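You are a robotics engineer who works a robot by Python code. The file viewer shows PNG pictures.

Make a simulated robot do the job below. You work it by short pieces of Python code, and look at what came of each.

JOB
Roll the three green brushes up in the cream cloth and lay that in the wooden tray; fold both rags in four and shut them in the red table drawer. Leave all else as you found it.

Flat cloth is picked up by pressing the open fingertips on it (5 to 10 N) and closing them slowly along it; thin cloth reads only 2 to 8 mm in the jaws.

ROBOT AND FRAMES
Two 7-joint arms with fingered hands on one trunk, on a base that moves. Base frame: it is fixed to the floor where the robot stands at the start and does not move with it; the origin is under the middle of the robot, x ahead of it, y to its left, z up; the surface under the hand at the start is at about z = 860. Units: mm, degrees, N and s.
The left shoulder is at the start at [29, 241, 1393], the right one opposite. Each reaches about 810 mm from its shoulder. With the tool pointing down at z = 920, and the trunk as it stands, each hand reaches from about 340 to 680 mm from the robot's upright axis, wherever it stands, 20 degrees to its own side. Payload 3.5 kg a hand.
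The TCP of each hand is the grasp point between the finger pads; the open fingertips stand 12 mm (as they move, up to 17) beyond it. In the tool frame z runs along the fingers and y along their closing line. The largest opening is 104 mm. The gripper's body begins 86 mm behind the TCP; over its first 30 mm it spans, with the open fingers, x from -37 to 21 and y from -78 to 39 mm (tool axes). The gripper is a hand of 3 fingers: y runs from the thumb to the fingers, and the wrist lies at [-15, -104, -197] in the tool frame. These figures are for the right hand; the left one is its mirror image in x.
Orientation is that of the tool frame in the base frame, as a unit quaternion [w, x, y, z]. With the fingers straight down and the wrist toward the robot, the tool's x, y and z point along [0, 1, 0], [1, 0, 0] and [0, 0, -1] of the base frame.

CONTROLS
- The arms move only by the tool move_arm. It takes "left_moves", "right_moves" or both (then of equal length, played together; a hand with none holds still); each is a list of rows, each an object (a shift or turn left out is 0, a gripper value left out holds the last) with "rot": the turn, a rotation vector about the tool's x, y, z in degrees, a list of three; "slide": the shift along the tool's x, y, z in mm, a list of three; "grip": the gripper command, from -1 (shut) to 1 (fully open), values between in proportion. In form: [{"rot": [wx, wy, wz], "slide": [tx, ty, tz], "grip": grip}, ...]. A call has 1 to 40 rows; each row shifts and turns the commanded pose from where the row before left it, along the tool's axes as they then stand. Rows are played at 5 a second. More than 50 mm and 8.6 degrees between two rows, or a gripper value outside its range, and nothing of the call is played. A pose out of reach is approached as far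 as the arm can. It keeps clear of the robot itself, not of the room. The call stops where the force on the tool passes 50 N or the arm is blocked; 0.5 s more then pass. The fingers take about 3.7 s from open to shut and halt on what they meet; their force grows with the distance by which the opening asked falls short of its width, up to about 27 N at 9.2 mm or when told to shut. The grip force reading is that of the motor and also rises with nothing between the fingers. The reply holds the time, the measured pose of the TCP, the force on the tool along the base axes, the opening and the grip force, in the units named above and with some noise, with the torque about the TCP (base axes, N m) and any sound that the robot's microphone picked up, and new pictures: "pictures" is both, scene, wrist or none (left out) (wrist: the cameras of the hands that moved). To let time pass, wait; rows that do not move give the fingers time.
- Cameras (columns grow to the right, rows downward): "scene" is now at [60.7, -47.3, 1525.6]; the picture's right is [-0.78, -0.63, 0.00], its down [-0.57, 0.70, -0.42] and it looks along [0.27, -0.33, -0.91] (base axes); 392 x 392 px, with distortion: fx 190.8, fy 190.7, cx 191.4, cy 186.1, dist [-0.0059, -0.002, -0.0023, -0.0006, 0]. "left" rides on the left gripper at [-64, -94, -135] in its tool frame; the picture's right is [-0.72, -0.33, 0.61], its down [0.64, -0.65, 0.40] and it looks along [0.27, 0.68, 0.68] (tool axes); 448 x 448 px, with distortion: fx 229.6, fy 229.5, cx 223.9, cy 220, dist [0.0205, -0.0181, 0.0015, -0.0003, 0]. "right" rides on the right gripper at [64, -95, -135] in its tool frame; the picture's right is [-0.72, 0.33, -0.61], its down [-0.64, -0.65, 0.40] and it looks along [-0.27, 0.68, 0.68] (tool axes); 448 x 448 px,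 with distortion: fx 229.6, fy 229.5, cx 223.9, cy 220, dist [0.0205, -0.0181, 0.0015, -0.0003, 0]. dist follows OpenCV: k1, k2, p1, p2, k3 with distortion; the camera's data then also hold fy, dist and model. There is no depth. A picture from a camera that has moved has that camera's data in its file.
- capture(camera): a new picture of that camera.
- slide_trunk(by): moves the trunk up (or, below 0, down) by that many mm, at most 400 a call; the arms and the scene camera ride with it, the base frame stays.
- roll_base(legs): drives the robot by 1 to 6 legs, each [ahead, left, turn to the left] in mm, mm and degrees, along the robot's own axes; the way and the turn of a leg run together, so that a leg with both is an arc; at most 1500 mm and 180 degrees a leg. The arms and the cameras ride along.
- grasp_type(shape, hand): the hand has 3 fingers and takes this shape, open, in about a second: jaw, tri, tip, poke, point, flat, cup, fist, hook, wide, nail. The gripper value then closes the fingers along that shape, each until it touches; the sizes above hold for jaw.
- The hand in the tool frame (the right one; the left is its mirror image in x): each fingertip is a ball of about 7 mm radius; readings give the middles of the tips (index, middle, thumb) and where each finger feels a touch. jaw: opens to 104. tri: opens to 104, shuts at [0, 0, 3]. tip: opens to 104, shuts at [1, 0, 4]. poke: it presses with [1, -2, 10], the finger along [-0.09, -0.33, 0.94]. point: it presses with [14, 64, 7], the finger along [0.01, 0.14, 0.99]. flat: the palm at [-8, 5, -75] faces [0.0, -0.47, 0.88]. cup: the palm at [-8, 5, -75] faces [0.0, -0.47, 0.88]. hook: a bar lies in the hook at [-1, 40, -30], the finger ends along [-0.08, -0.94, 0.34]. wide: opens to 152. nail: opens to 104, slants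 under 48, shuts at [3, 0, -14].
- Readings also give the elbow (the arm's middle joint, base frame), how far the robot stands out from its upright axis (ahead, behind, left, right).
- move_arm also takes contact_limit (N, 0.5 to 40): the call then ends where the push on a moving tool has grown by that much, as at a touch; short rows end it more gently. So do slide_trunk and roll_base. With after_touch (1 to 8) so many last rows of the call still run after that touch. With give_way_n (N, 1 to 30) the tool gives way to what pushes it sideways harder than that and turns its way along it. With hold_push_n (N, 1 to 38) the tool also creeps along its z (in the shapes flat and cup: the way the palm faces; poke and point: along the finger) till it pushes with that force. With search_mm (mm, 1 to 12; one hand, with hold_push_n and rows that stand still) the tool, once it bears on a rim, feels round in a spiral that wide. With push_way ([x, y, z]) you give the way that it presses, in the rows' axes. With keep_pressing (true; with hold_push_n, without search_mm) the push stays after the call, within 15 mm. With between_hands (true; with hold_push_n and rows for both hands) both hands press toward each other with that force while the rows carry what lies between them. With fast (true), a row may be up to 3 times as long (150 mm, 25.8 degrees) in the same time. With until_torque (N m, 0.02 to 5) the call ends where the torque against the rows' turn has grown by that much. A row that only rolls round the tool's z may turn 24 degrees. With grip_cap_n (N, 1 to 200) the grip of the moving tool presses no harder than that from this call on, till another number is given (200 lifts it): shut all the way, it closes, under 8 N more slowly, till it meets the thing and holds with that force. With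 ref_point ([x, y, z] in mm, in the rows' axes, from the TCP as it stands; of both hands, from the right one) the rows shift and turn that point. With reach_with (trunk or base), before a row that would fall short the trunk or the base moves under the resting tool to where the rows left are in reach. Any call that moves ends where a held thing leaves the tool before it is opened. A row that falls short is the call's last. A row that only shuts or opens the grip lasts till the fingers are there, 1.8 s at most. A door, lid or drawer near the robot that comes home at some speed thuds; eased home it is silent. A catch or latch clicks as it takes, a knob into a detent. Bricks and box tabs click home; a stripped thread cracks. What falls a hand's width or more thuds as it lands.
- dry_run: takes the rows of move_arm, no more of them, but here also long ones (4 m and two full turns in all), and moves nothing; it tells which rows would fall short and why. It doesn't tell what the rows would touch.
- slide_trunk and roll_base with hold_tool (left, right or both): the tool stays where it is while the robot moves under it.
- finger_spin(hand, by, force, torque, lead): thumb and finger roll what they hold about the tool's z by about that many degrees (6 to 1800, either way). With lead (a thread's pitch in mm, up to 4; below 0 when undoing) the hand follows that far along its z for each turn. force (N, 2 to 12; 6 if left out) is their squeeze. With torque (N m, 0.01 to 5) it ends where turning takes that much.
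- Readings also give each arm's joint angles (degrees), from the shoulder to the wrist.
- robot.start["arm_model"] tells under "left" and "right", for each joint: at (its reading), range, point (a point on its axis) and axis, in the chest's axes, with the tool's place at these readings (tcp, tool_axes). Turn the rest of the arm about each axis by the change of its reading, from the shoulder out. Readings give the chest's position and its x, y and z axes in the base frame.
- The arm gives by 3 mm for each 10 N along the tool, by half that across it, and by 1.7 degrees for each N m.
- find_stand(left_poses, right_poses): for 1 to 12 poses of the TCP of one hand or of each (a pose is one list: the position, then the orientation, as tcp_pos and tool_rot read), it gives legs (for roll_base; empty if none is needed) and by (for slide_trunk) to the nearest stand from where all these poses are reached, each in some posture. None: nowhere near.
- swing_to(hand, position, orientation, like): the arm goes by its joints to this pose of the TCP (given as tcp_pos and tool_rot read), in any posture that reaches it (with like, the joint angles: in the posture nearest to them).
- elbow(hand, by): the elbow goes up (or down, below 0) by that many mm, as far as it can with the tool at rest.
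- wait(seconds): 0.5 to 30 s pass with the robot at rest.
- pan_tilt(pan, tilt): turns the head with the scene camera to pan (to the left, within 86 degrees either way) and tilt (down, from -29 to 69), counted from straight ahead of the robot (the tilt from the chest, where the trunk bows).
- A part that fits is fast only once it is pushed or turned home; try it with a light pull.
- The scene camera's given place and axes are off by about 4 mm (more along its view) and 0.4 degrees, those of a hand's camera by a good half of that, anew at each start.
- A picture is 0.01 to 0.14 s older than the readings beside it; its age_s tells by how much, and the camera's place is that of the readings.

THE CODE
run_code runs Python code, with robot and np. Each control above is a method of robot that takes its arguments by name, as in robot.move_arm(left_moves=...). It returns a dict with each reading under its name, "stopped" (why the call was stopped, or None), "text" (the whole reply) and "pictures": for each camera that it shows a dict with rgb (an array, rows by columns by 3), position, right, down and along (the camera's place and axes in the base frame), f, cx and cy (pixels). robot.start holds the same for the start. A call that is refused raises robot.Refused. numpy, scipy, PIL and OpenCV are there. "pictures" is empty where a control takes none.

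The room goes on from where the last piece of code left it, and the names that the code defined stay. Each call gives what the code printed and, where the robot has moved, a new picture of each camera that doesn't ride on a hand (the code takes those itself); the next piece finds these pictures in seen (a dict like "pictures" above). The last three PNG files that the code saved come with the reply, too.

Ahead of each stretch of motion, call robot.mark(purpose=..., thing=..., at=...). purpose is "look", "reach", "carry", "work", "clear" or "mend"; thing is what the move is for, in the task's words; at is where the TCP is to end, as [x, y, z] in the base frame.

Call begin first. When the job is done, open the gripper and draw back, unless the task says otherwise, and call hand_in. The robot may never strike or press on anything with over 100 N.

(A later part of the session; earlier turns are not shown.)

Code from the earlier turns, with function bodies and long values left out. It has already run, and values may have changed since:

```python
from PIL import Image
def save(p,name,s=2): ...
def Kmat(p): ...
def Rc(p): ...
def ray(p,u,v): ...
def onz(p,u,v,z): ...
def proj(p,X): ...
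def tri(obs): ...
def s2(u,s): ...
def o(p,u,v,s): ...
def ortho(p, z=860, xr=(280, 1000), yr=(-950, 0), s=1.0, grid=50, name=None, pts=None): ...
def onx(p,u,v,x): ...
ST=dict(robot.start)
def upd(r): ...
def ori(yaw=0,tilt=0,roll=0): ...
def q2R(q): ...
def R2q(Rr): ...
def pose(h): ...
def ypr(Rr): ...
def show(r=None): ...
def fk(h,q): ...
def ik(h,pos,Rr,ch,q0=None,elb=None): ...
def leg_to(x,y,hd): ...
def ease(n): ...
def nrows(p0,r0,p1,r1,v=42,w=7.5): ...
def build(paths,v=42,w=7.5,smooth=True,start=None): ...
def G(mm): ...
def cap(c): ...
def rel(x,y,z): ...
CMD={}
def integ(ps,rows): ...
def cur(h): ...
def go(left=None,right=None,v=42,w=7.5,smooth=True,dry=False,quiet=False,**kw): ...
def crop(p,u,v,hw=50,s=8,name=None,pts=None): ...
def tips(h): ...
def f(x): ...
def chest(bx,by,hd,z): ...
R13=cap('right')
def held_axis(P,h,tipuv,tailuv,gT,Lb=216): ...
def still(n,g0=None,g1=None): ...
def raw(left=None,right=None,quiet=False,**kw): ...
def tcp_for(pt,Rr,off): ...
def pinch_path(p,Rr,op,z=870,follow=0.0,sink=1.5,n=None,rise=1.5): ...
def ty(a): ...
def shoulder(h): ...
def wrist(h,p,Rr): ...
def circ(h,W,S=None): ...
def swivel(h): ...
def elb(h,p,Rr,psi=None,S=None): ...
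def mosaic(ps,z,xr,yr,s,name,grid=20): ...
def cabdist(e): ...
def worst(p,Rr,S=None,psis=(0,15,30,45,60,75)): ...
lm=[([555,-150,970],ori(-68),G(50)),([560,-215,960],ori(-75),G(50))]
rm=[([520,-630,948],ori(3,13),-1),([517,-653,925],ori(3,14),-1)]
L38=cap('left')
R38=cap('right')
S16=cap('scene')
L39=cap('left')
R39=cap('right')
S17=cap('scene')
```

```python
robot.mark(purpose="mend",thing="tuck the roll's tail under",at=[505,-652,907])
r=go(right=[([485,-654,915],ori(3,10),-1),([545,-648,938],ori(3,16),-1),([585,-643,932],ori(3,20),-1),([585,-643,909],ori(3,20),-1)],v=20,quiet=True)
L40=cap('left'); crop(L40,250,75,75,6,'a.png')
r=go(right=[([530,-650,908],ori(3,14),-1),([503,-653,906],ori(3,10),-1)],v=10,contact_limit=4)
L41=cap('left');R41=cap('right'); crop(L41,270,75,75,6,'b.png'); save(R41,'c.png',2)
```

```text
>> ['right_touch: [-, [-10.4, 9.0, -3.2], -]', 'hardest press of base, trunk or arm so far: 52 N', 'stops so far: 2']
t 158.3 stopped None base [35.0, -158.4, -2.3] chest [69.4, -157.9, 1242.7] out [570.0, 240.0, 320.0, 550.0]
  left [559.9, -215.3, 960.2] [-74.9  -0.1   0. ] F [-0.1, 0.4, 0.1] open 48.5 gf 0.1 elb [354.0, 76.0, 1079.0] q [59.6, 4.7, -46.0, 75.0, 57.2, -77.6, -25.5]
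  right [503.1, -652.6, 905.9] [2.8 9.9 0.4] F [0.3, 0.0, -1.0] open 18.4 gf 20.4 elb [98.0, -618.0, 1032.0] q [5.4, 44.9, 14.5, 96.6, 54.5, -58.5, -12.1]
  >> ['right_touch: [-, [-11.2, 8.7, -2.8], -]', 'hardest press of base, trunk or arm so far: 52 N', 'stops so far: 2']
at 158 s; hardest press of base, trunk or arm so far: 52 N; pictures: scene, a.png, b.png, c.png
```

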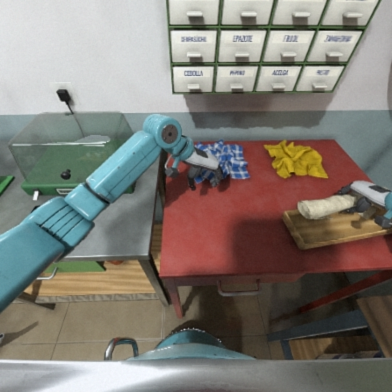

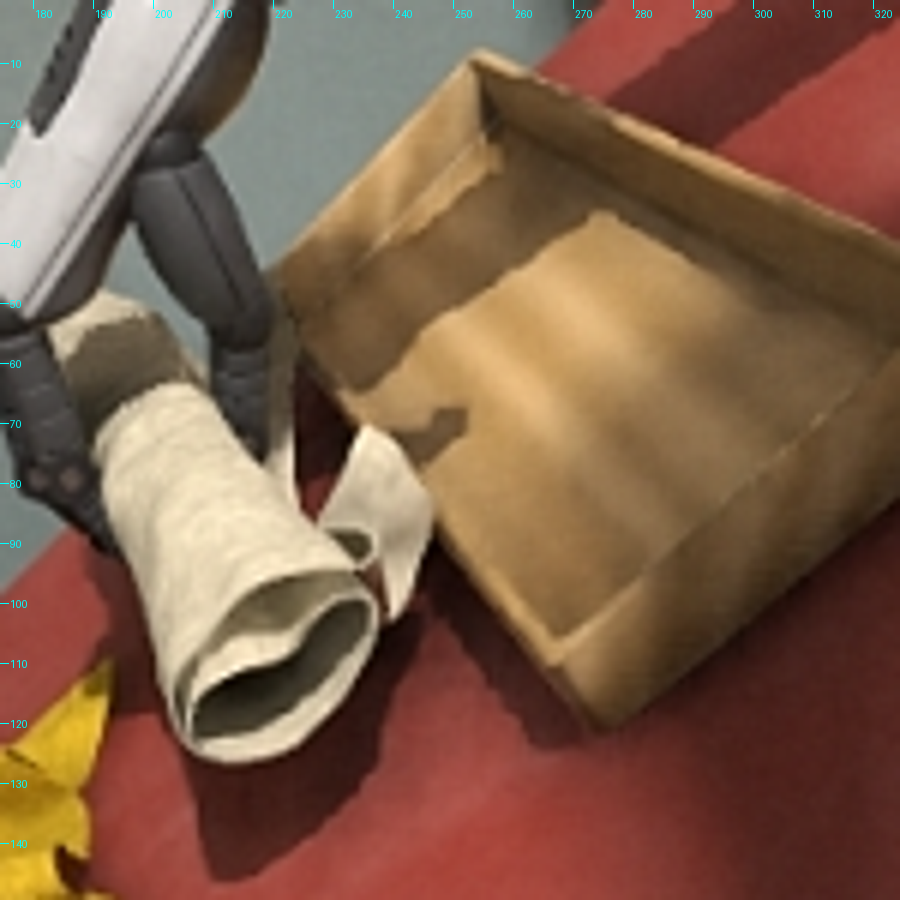

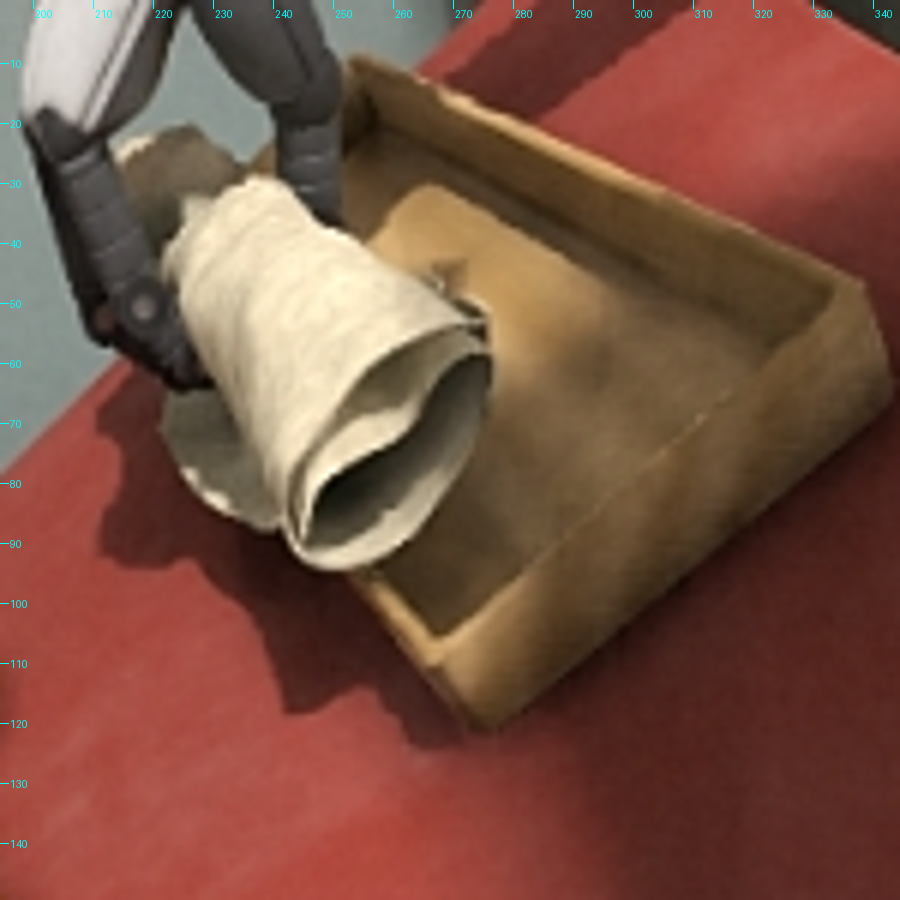

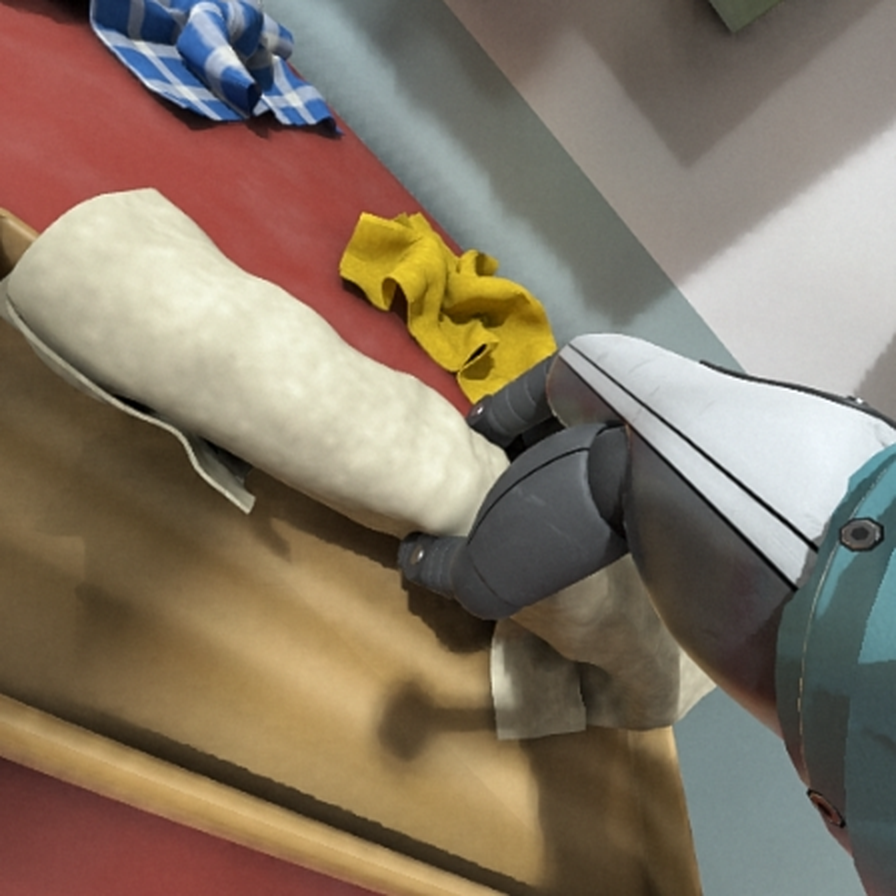

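```python
robot.mark(purpose="carry",thing="the cloth roll into the wooden tray",at=[466,-656,881])
r=go(right=[([484,-655,895],ori(3,9),-1),([470,-656,884],ori(3,5),-1),([464,-657,880.5],ori(3,2),-1)],v=7,contact_limit=3.5)
L42=cap('left');R42=cap('right'); crop(L42,285,75,75,6,'b.png'); save(R42,'c.png',2)
```

```text
t 160.8 stopped None base [35.0, -158.4, -2.3] chest [69.5, -157.9, 1242.7] out [570.0, 240.0, 320.0, 560.0]
  left [559.9, -215.3, 960.2] [-74.9  -0.1   0. ] F [-0.1, 0.2, 0.0] open 48.5 gf 0.0 elb [354.0, 76.0, 1079.0] q [59.6, 4.7, -46.0, 75.0, 57.2, -77.6, -25.5]
  right [464.1, -657.5, 880.5] [ 2.9  2.1 -0.4] F [0.3, 0.2, -0.1] open 18.1 gf 20.3 elb [81.0, -624.0, 1038.0] q [0.5, 46.8, 15.1, 98.1, 54.0, -62.7, -10.5]
  >> ['right_touch: [-, [-10.4, 8.8, -1.5], -]', 'hardest press of base, trunk or arm so far: 52 N', 'stops so far: 2']
at 161 s; hardest press of base, trunk or arm so far: 52 N; pictures: scene, b.png, c.png
```

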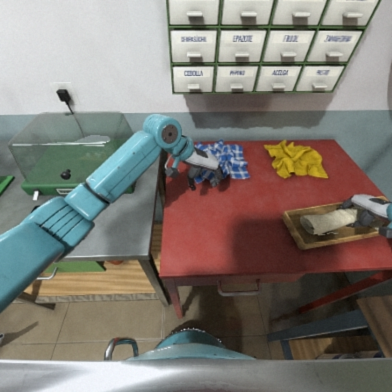

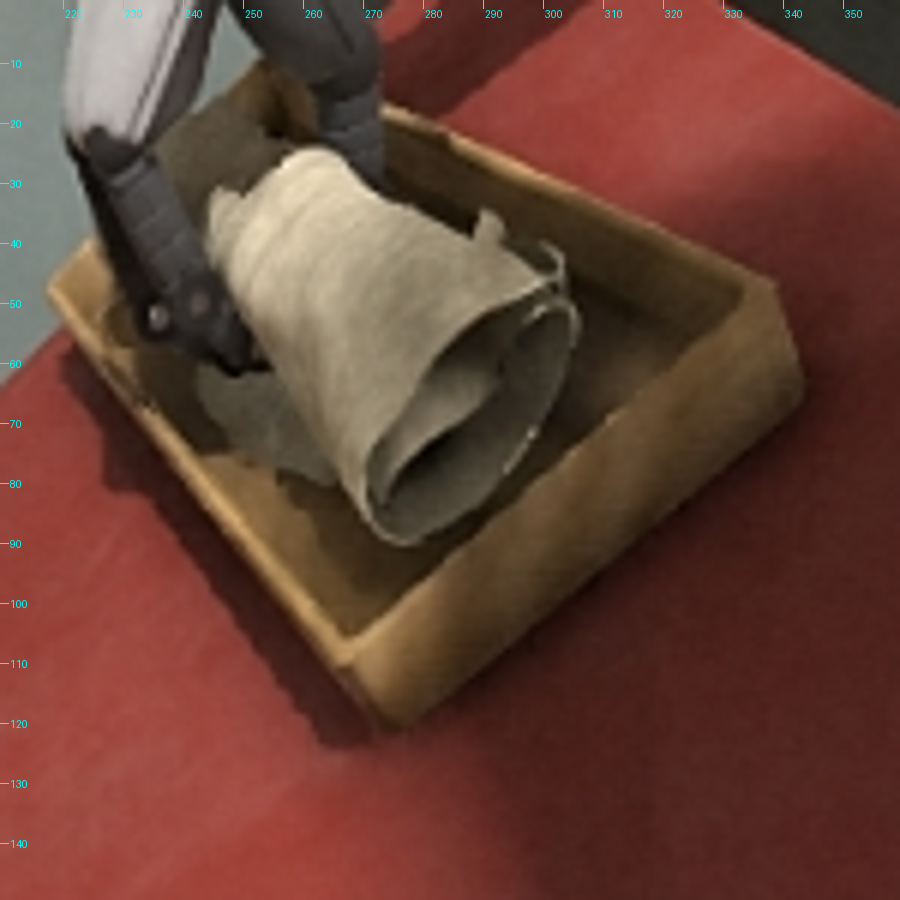

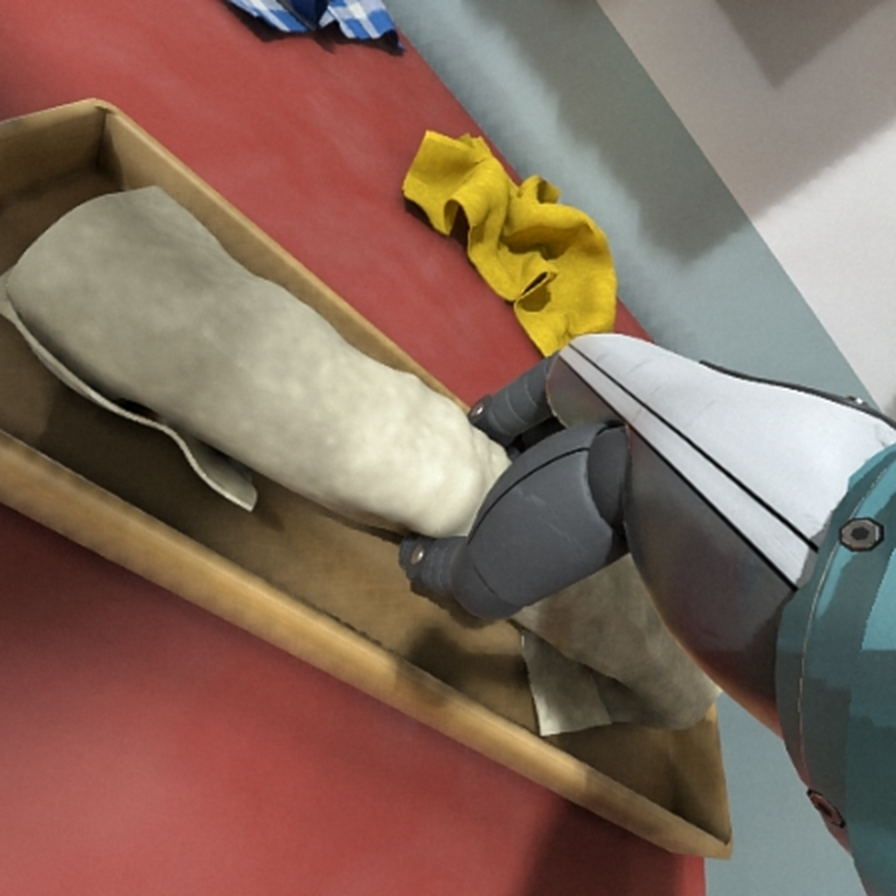

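```python
robot.mark(purpose="clear",thing="the cloth roll",at=[480,-650,950])
A=ori(5,2)
r=go(right=[([466,-657,881],A,G(40),5),([467,-657,884],A,G(54),3),([467,-657,893],A,G(60),2),([468,-657,906],A,G(72),3),([485,-650,950],A,G(72),3)],v=20,smooth=False)
L43=cap('left');R43=cap('right'); crop(L43,285,75,75,6,'a.png'); save(R43,'b.png',2); S18=cap('scene'); crop(S18,330,215,62,7,'c.png')
```

```text
t 164.3 stopped None base [35.0, -158.4, -2.3] chest [69.4, -157.7, 1243.0] out [570.0, 240.0, 320.0, 570.0]
  left [560.0, -215.1, 960.1] [-74.8  -0.1   0. ] F [0.0, 0.4, 0.0] open 48.5 gf 0.0 elb [354.0, 76.0, 1079.0] q [59.6, 4.7, -46.0, 74.9, 57.1, -77.5, -25.5]
  right [485.0, -649.3, 950.4] [4.9 1.9 0.1] F [0.3, 0.1, 0.1] open 71.8 gf 0.0 elb [110.0, -641.0, 1062.0] q [9.3, 51.7, 13.6, 100.5, 57.7, -72.0, -7.0]
  >> ['hardest press of base, trunk or arm so far: 52 N', 'stops so far: 2']
at 164 s; hardest press of base, trunk or arm so far: 52 N; pictures: scene, a.png, b.png, c.png
```

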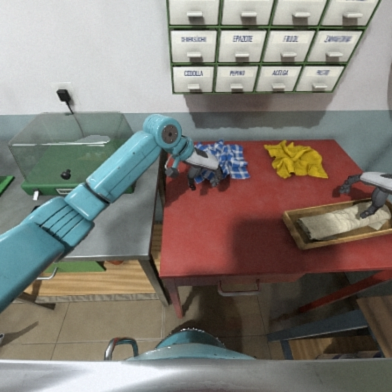

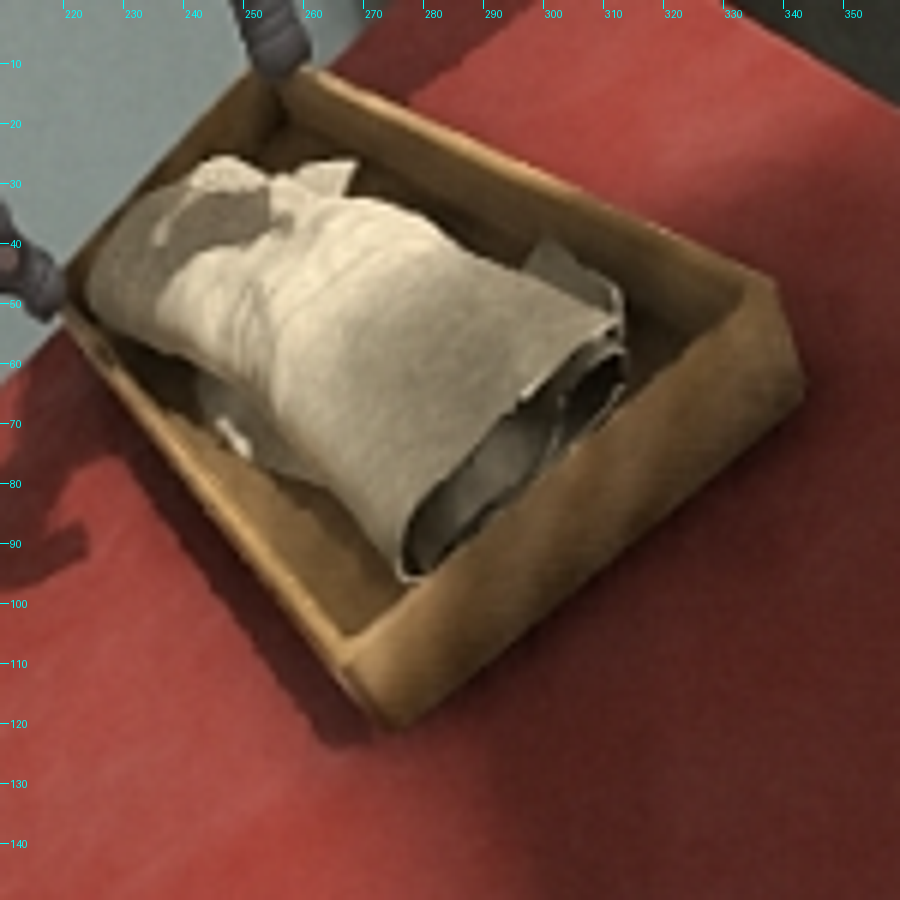

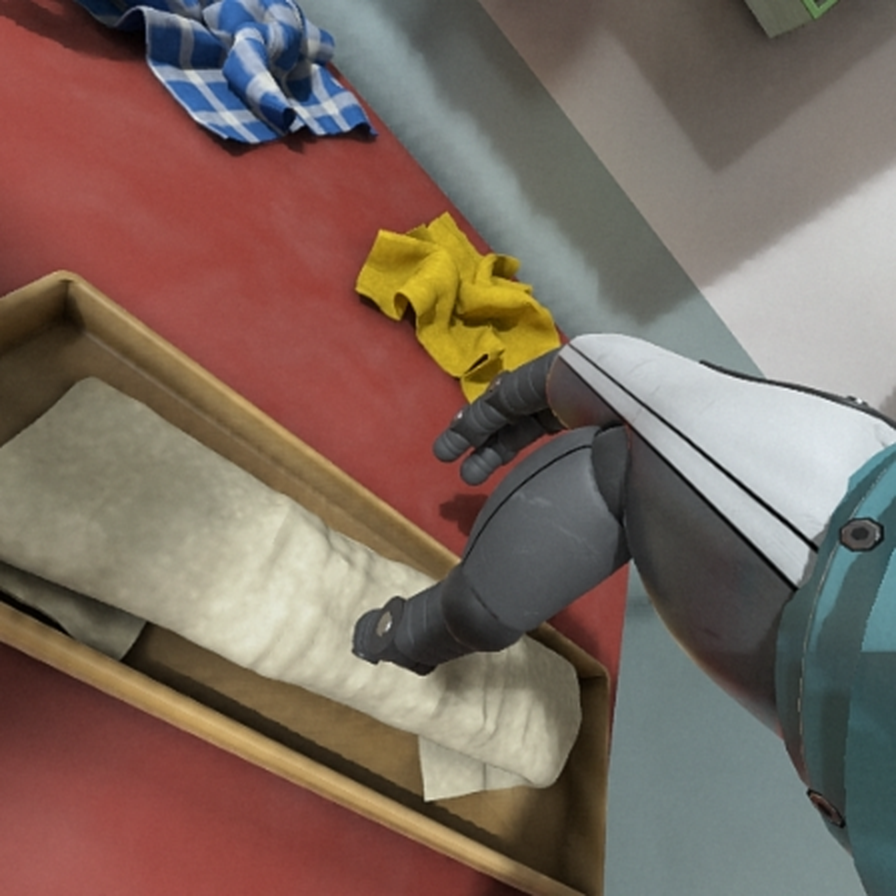

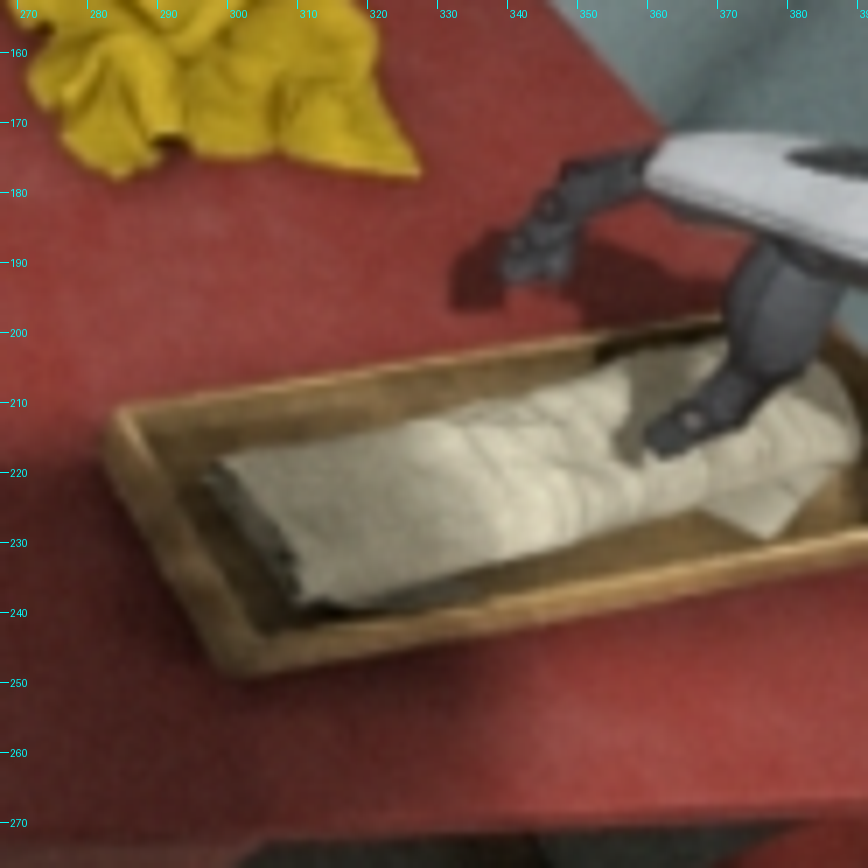

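```python
robot.mark(purpose="reach",thing="near corners of the blue rag",at=[650,-410,925])
lm=[([580,-175,945],ori(-58),G(40)),([600,-150,925],ori(-47),G(40))]
rm=[([560,-520,955],ori(25),G(40)),([615,-385,925],ori(43),G(40))]
print([worst(w[0],w[1]) for w in rm])
r=go(left=lm,right=rm,quiet=True)
r=upd(robot.roll_base(legs=[leg_to(62,-195,0)])); show(r); CMD.clear()
L44=cap('left');R44=cap('right'); S19=cap('scene')
ortho(R44,z=862,xr=(620,940),yr=(-460,-140),s=2.8,grid=20,name='a.png',pts=tips('right'))
ortho(L44,z=862,xr=(620,940),yr=(-460,-140),s=2.8,grid=20,name='b.png',pts=tips('left'))
crop(L44,200,150,140,3,'c.png')
```

```text
[120, 228]
  >> ['hardest press of base, trunk or arm so far: 52 N', 'stops so far: 2']
t 167.9 stopped None base [58.2, -194.5, 0.0] chest [96.2, -192.8, 1243.0] out [650.0, 240.0, 350.0, 430.0]
  left [626.5, -163.7, 925.1] [-44.8   0.1  -0. ] F [-0.5, -0.1, -0.3] open 39.7 gf 0.0 elb [350.0, 87.0, 1052.0] q [52.7, 11.3, -43.1, 80.7, 41.1, -72.1, -2.9]
  right [650.6, -398.5, 925.2] [45.6  0.  -0.1] F [-0.1, 0.4, 0.1] open 39.7 gf 0.1 elb [325.0, -552.0, 1055.0] q [48.7, 25.5, -26.2, 77.4, 54.6, -75.1, -26.9]
at 168 s; hardest press of base, trunk or arm so far: 52 N; pictures: scene, a.png, b.png, c.png
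```

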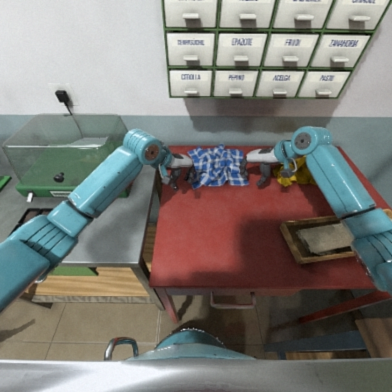

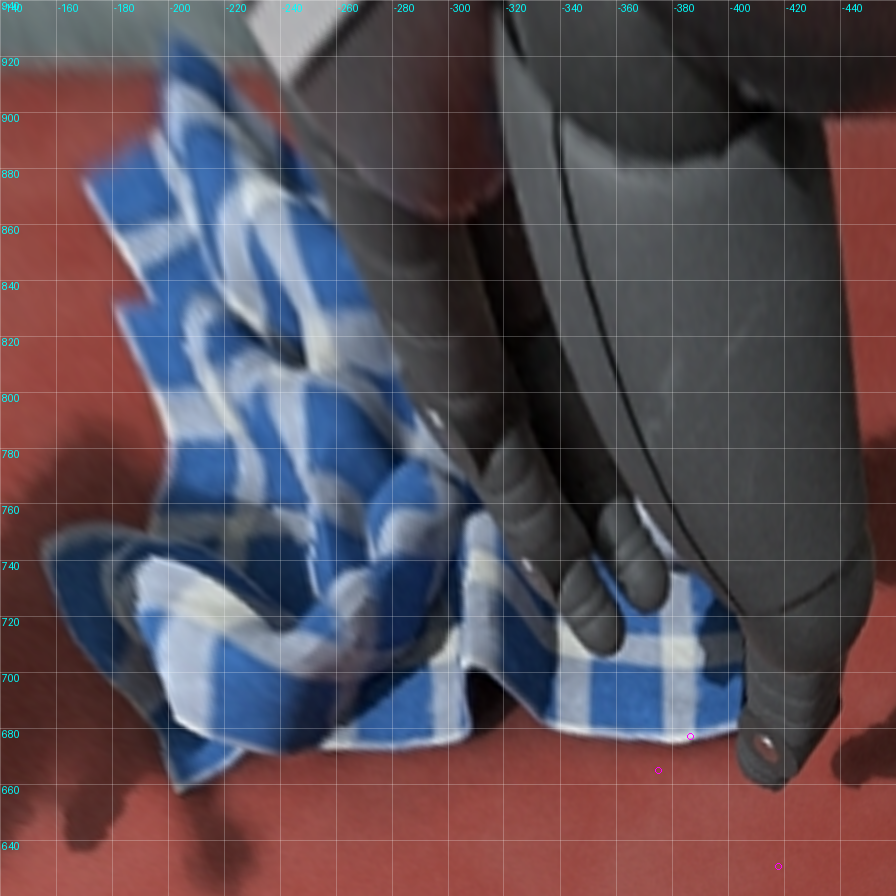

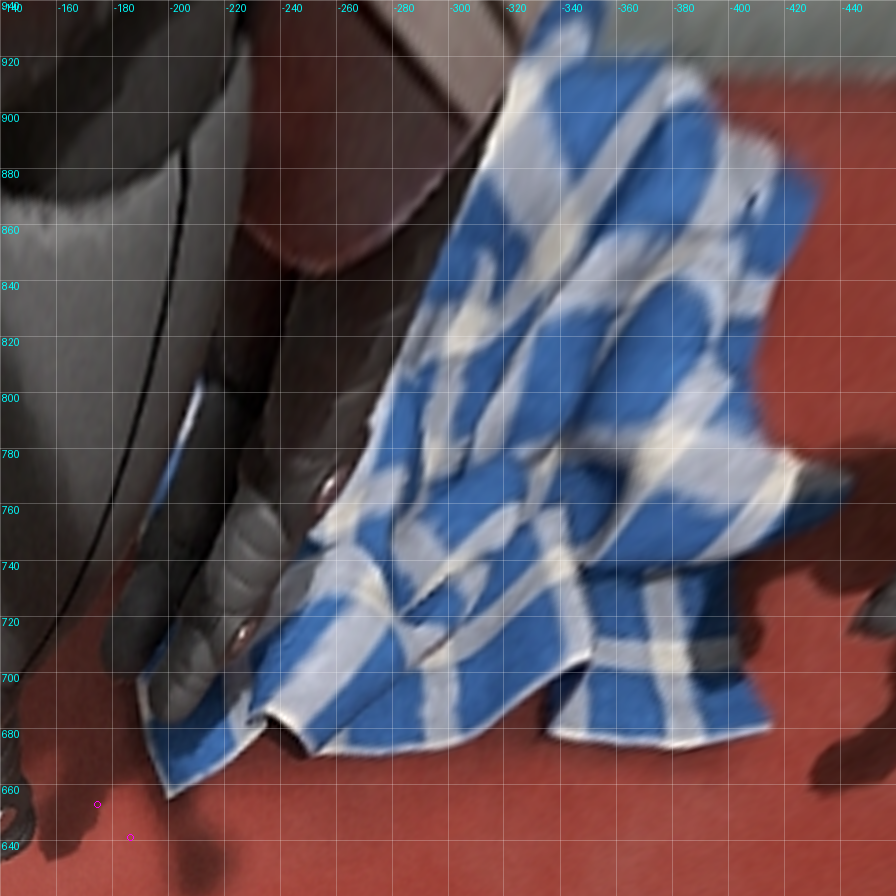

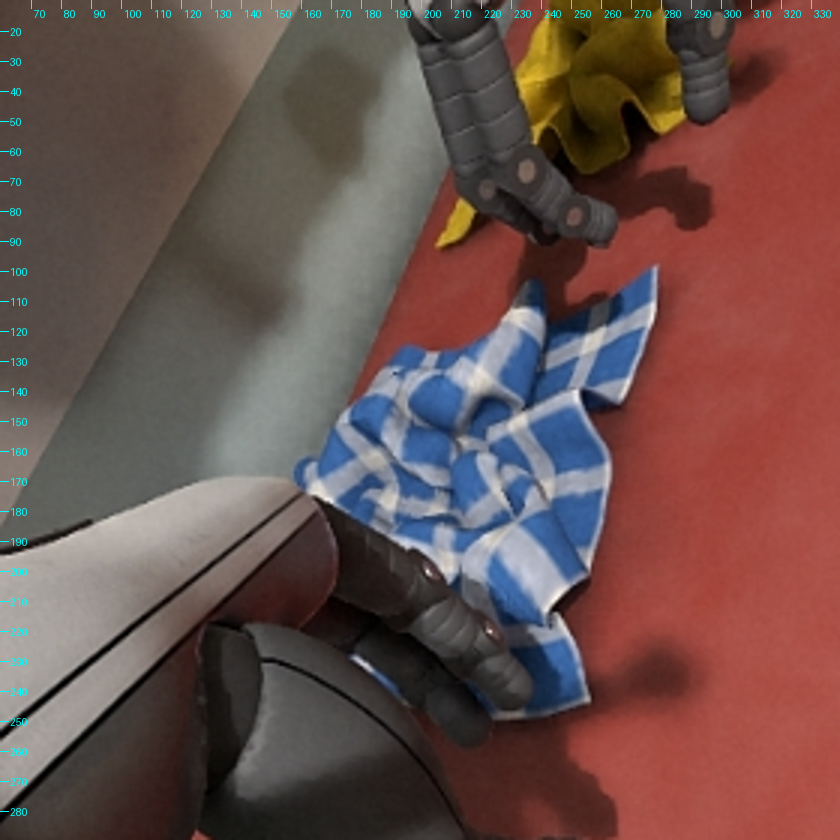

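```python
print(tri([(L44,278,98),o(R13,0,0,2)]) if False else '', tri([(L44,278,98),o(R39,195,163,2)]) if False else '')
OL,OR=ori(-14,0.5),ori(45,0.5)
lm=[([684,-208,900],OL,G(31))]+pinch_path([685,-209],OL,31,follow=0,n=8)
rm=[([700,-382,900],OR,G(36))]+pinch_path([701,-381],OR,36,follow=0,n=8)
go(left=lm,right=rm,dry=True,v=25)
robot.mark(purpose="work",thing="pinch the blue rag's near corners",at=[701,-381,870])
r=go(left=lm,right=rm,v=25,grip_cap_n=200); print(ST['left_fingertips'],ST['right_fingertips'])
L45=cap('left');R45=cap('right'); save(L45,'a.png',2); save(R45,'b.png',2)
```

```text
20 rows; every row is in reach
left fingertips at the last pose, as now bent (base frame): [[710.0, -222.0, 866.0], [714.0, -205.0, 866.0], [658.0, -202.0, 866.0]]
right fingertips at the last pose, as now bent (base frame): [[716.0, -358.0, 866.0], [728.0, -370.0, 866.0], [682.0, -401.0, 866.0]]
t 172.8 stopped None base [58.4, -194.7, 0.0] chest [96.3, -193.2, 1243.1] out [690.0, 240.0, 300.0, 380.0]
  left [685.2, -209.5, 870.8] [-13.8   0.6  -0. ] F [0.3, 0.1, 2.4] open 1.9 gf 26.8 elb [375.0, 14.0, 1087.0] q [62.3, -1.6, -61.0, 52.6, 24.3, -58.6, 37.8]
  right [701.8, -381.2, 871.2] [45.1  0.8  0.1] F [-0.7, 0.8, 3.8] open 3.0 gf 27.2 elb [360.0, -502.0, 1074.0] q [56.2, 15.7, -28.1, 49.9, 54.4, -63.3, -39.9]
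  >> ['hardest press of base, trunk or arm so far: 52 N', 'stops so far: 2']
[[-7.2, 4.1, 1.4], [10.9, 4.0, 1.7], [0.8, 2.5, -1.9]] [[6.0, 5.8, 3.3], [-10.7, 4.0, 1.2], [0.2, 0.6, -1.4]]
at 173 s; hardest press of base, trunk or arm so far: 52 N; pictures: scene, a.png, b.png
```

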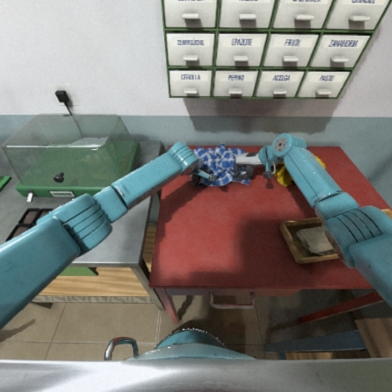

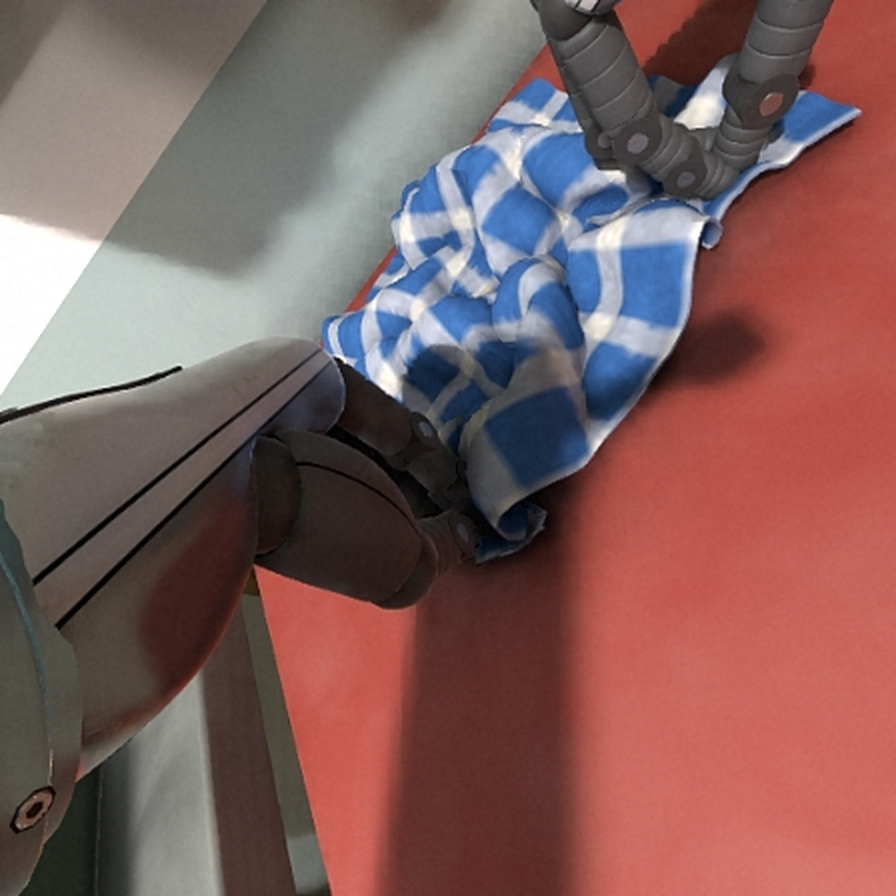

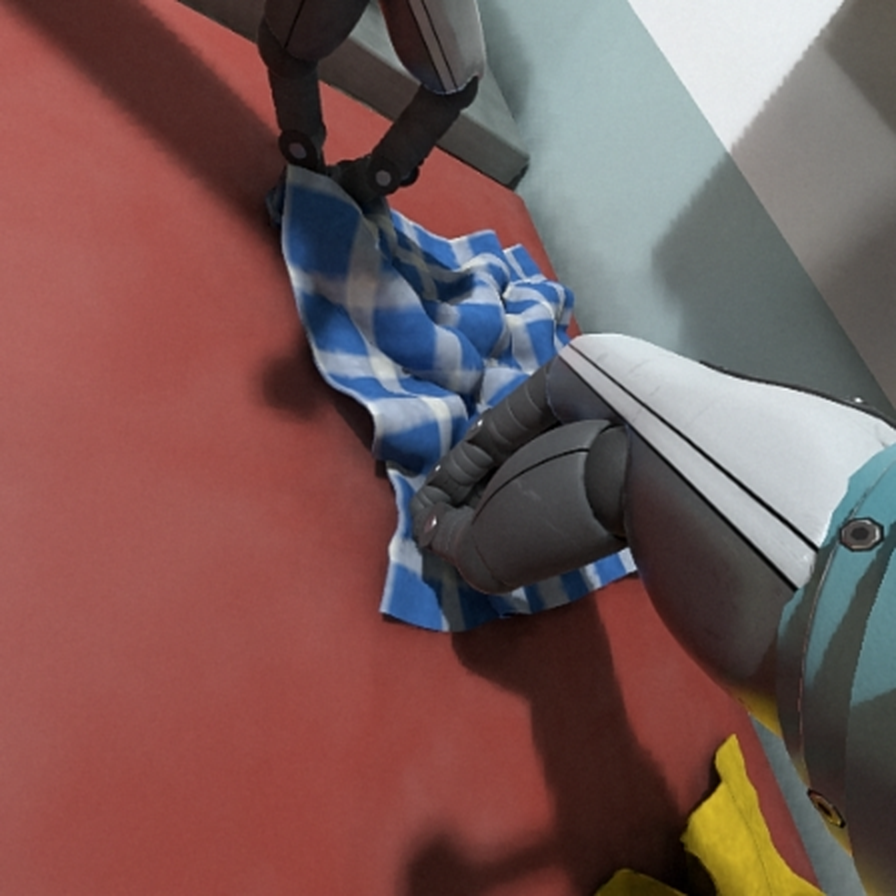

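```python
robot.mark(purpose="work",thing="lift and spread the blue rag",at=[675,-392,925])
r=go(left=[([683,-207,890],OL,-1,2),([668,-197,925],ori(-20),-1,2)],right=[([699,-383,890],OR,-1,2),([675,-392,925],ori(40),-1,2)],v=20); print(ST['left_fingertips'],ST['right_fingertips'])
L46=cap('left');R46=cap('right'); save(L46,'a.png',2); save(R46,'b.png',2)
```

```text
t 174.1 stopped stopped in row 3 (left hand): the held thing left the tool; the commanded pose is now the measured one base [58.4, -194.7, 0.0] chest [96.4, -193.3, 1243.2] out [680.0, 240.0, 300.0, 390.0]
  left [679.9, -205.3, 896.3] [-15.3   0.6  -0. ] F [-0.2, 0.1, -0.4] open 0.0 gf 26.8 elb [378.0, 29.0, 1089.0] q [62.8, 1.2, -60.0, 59.8, 25.9, -63.3, 36.6]
  right [693.8, -385.0, 896.9] [43.9  0.7  0.1] F [0.0, 0.4, 0.1] open 1.1 gf 27.7 elb [353.0, -516.0, 1070.0] q [54.8, 18.4, -27.9, 58.8, 53.1, -67.5, -33.7]
  >> ['hardest press of base, trunk or arm so far: 52 N', 'stops so far: 2', 'stopped in row 3 (left hand): the held thing left the tool; the commanded pose is now the measured one']
[[-7.0, 4.4, 3.2], [8.8, 3.7, 2.2], [0.8, 2.7, -1.3]] [[6.0, 5.8, 3.3], [-10.3, 3.2, 1.4], [0.3, 2.4, -1.3]]
at 174 s; hardest press of base, trunk or arm so far: 52 N; pictures: scene, a.png, b.png
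```

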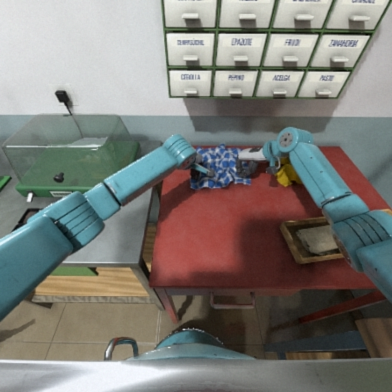

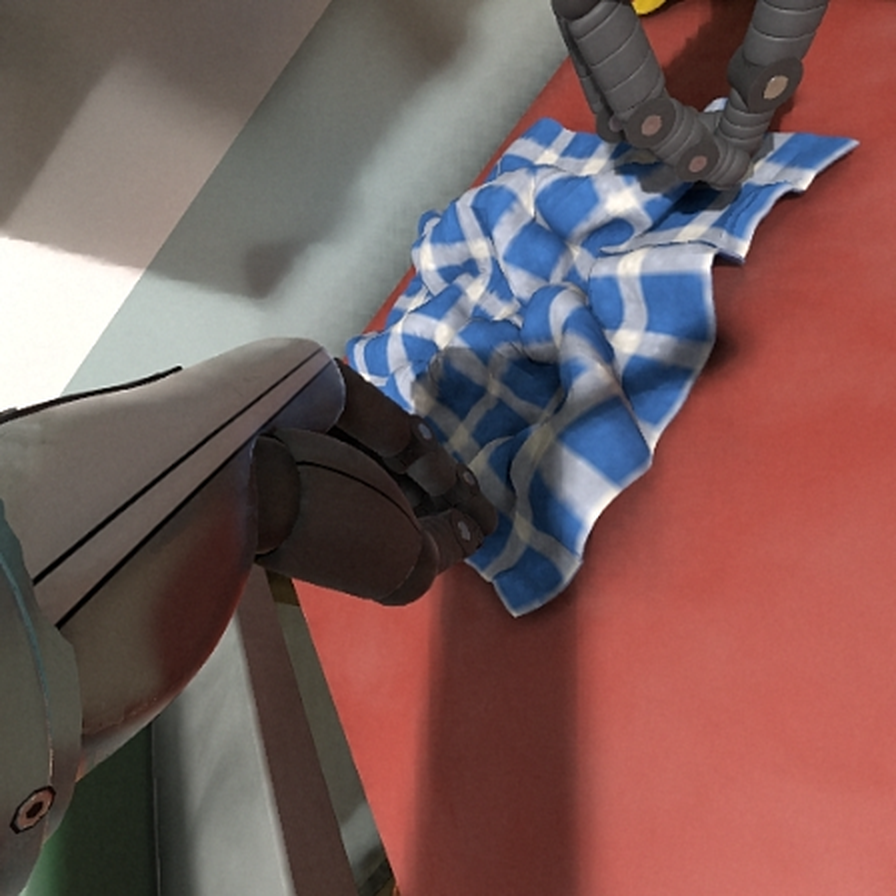

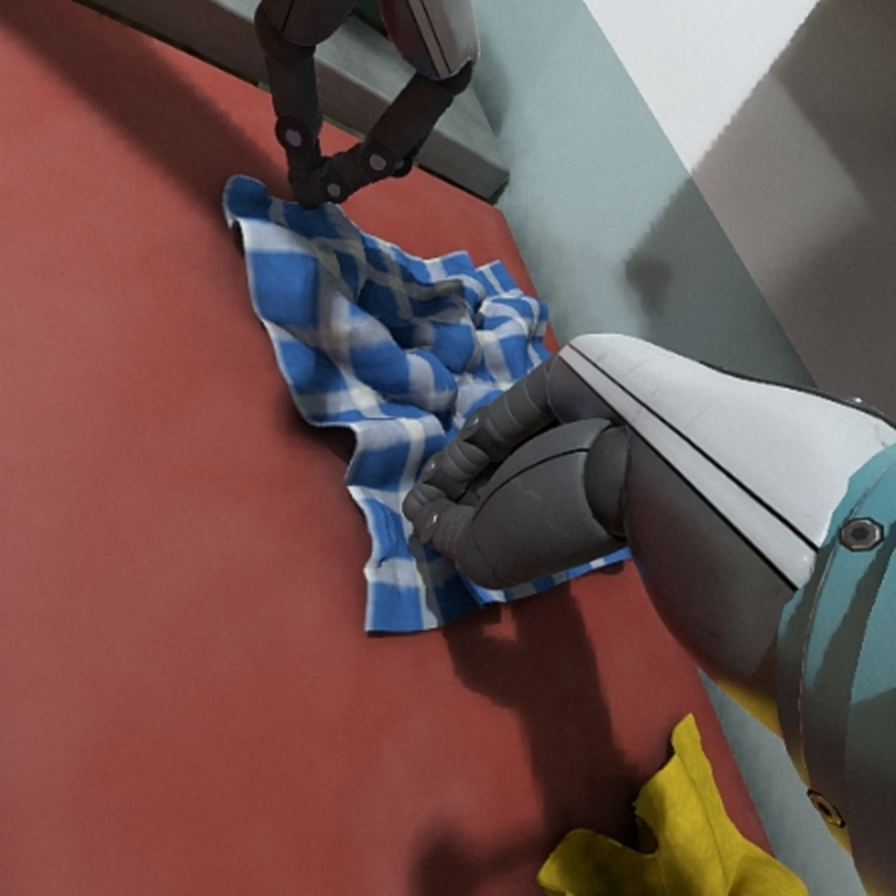

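```python
print('left corner',tri([o(L46,519,617,2),o(R46,226,222,2)]),onz(L46,s2(519,2),s2(617,2),862))
print('right corner',tri([o(L46,858,142,2),o(R46,366,633,2)]),onz(R46,s2(366,2),s2(633,2),862))
ortho(R46,z=863,xr=(620,800),yr=(-460,-140),s=2.8,grid=20,name='a.png',pts=tips('right'))
ortho(L46,z=863,xr=(620,800),yr=(-460,-140),s=2.8,grid=20,name='b.png',pts=tips('left'))
```

```text
left corner (array([ 672.3, -180.4,  831.5]), [3.3, 3.3]) [ 659.93186938 -189.08455494  862.        ]
right corner (array([ 674.9, -412.7,  863.9]), [0.9, 0.9]) [ 677.07792952 -412.75680215  862.        ]
at 174 s; hardest press of base, trunk or arm so far: 52 N; pictures: a.png, b.png
```

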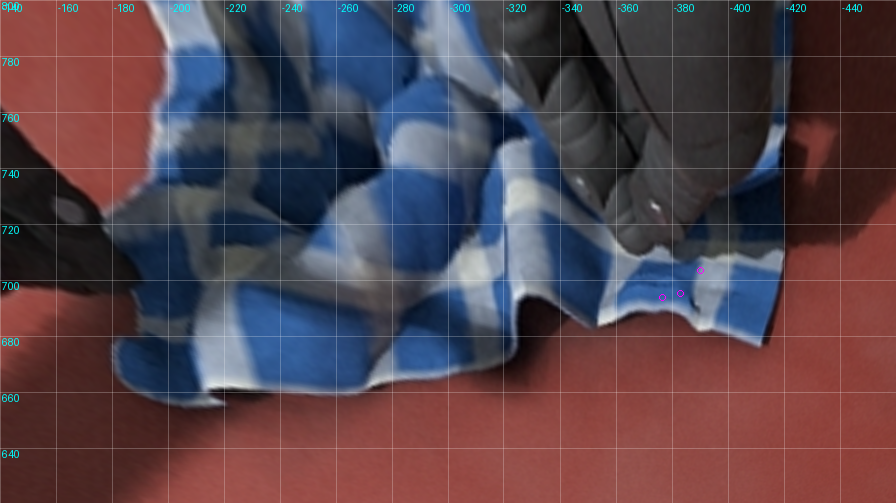

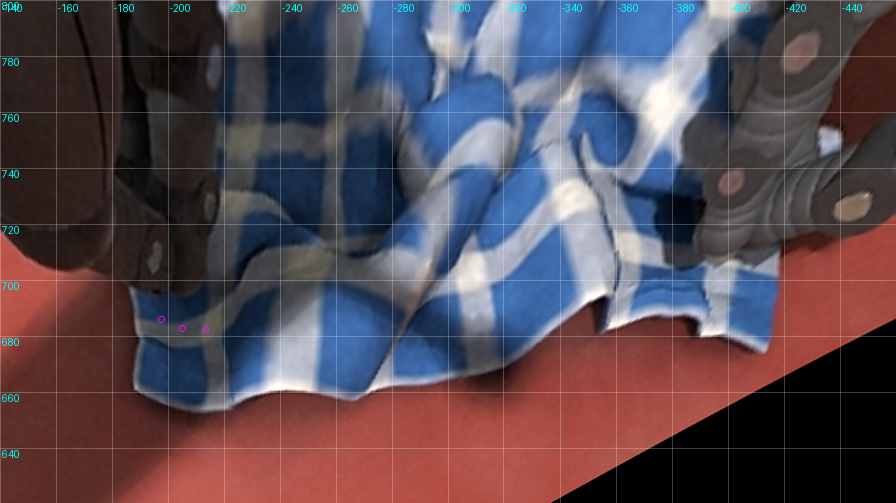

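```python
OL,OR=ori(-36,1),ori(42,1)
lm=[([691,-213,900],OL,G(54),9)]+pinch_path([692,-214],OL,54,z=868.8,follow=5,sink=1.0,n=11,rise=2)
rm=[([707,-383,900],OR,G(54),9)]+pinch_path([708,-383],OR,54,z=868.8,follow=5,sink=1.0,n=11,rise=2)
go(left=lm,right=rm,dry=True,v=25)
robot.mark(purpose="mend",thing="pinch the blue rag's near corners",at=[711,-380,870])
r=go(left=lm[:3],right=rm[:3],v=25); print(ST['left_fingertips'],ST['right_fingertips'])
La=cap('left');Ra=cap('right')
r=go(left=lm[3:],right=rm[3:],smooth=False); print(ST['left_fingertips'],ST['right_fingertips'])
L47=cap('left');R47=cap('right'); save(L47,'a.png',2); save(R47,'b.png',2)
m=Image.new('RGB',(1200,600)); m.paste(crop(La,240,270,75,4),(0,0)); m.paste(crop(Ra,210,270,75,4),(600,0)); m.save('c.png')
```

```text
27 rows; every row is in reach
left fingertips at the last pose, as now bent (base frame): [[696.0, -225.0, 866.0], [705.0, -212.0, 867.0], [699.0, -218.0, 870.0]]
right fingertips at the last pose, as now bent (base frame): [[712.0, -370.0, 866.0], [721.0, -385.0, 868.0], [714.0, -378.0, 870.0]]
t 177.6 stopped None base [58.4, -194.7, 0.0] chest [95.4, -193.1, 1243.3] out [710.0, 240.0, 300.0, 370.0]
  left [692.0, -214.4, 872.4] [-35.9   0.9   0. ] F [0.1, 1.0, 7.8] open 54.0 gf 0.1 elb [382.0, 13.0, 1100.0] q [64.9, -1.9, -58.0, 43.6, 44.8, -49.5, 2.1]
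  right [708.9, -382.4, 873.1] [42.2  1.1 -0.3] F [0.5, -0.3, 8.0] open 54.0 gf 0.0 elb [362.0, -499.0, 1075.0] q [56.7, 15.1, -27.9, 49.0, 52.4, -61.8, -37.3]
  >> ['left_touch: [-, -, [-2.6, -39.8, 11.7]]', 'hardest press of base, trunk or arm so far: 52 N', 'stops so far: 2']
[[-6.2, 33.8, 4.2], [10.9, 33.4, 4.0], [-0.2, -35.0, 3.0]] [[6.6, 32.9, 2.7], [-10.6, 33.7, 3.5], [0.2, -35.4, 4.0]]
t 184.2 stopped None base [58.4, -194.7, 0.0] chest [96.1, -193.3, 1243.1] out [700.0, 240.0, 300.0, 370.0]
  left [696.7, -218.1, 871.1] [-35.9   1.1  -0.1] F [-0.1, -0.2, 4.0] open 8.0 gf 26.9 elb [391.0, 13.0, 1118.0] q [69.8, -1.5, -70.7, 40.3, 55.5, -44.3, 4.9]
  right [713.1, -379.5, 871.4] [42.4  1.1 -0.3] F [0.6, 0.6, 4.1] open 5.3 gf 26.5 elb [365.0, -494.0, 1079.0] q [57.7, 14.2, -28.0, 46.6, 52.6, -61.1, -38.3]
  >> ['hardest press of base, trunk or arm so far: 52 N', 'stops so far: 2']
[[-0.3, 10.2, 3.2], [10.8, 9.5, 1.9], [1.4, -4.6, 1.7]] [[5.9, 8.7, 2.3], [-11.2, 6.8, 2.5], [0.2, -3.6, 1.7]]
at 184 s; hardest press of base, trunk or arm so far: 52 N; pictures: scene, a.png, b.png, c.png
```

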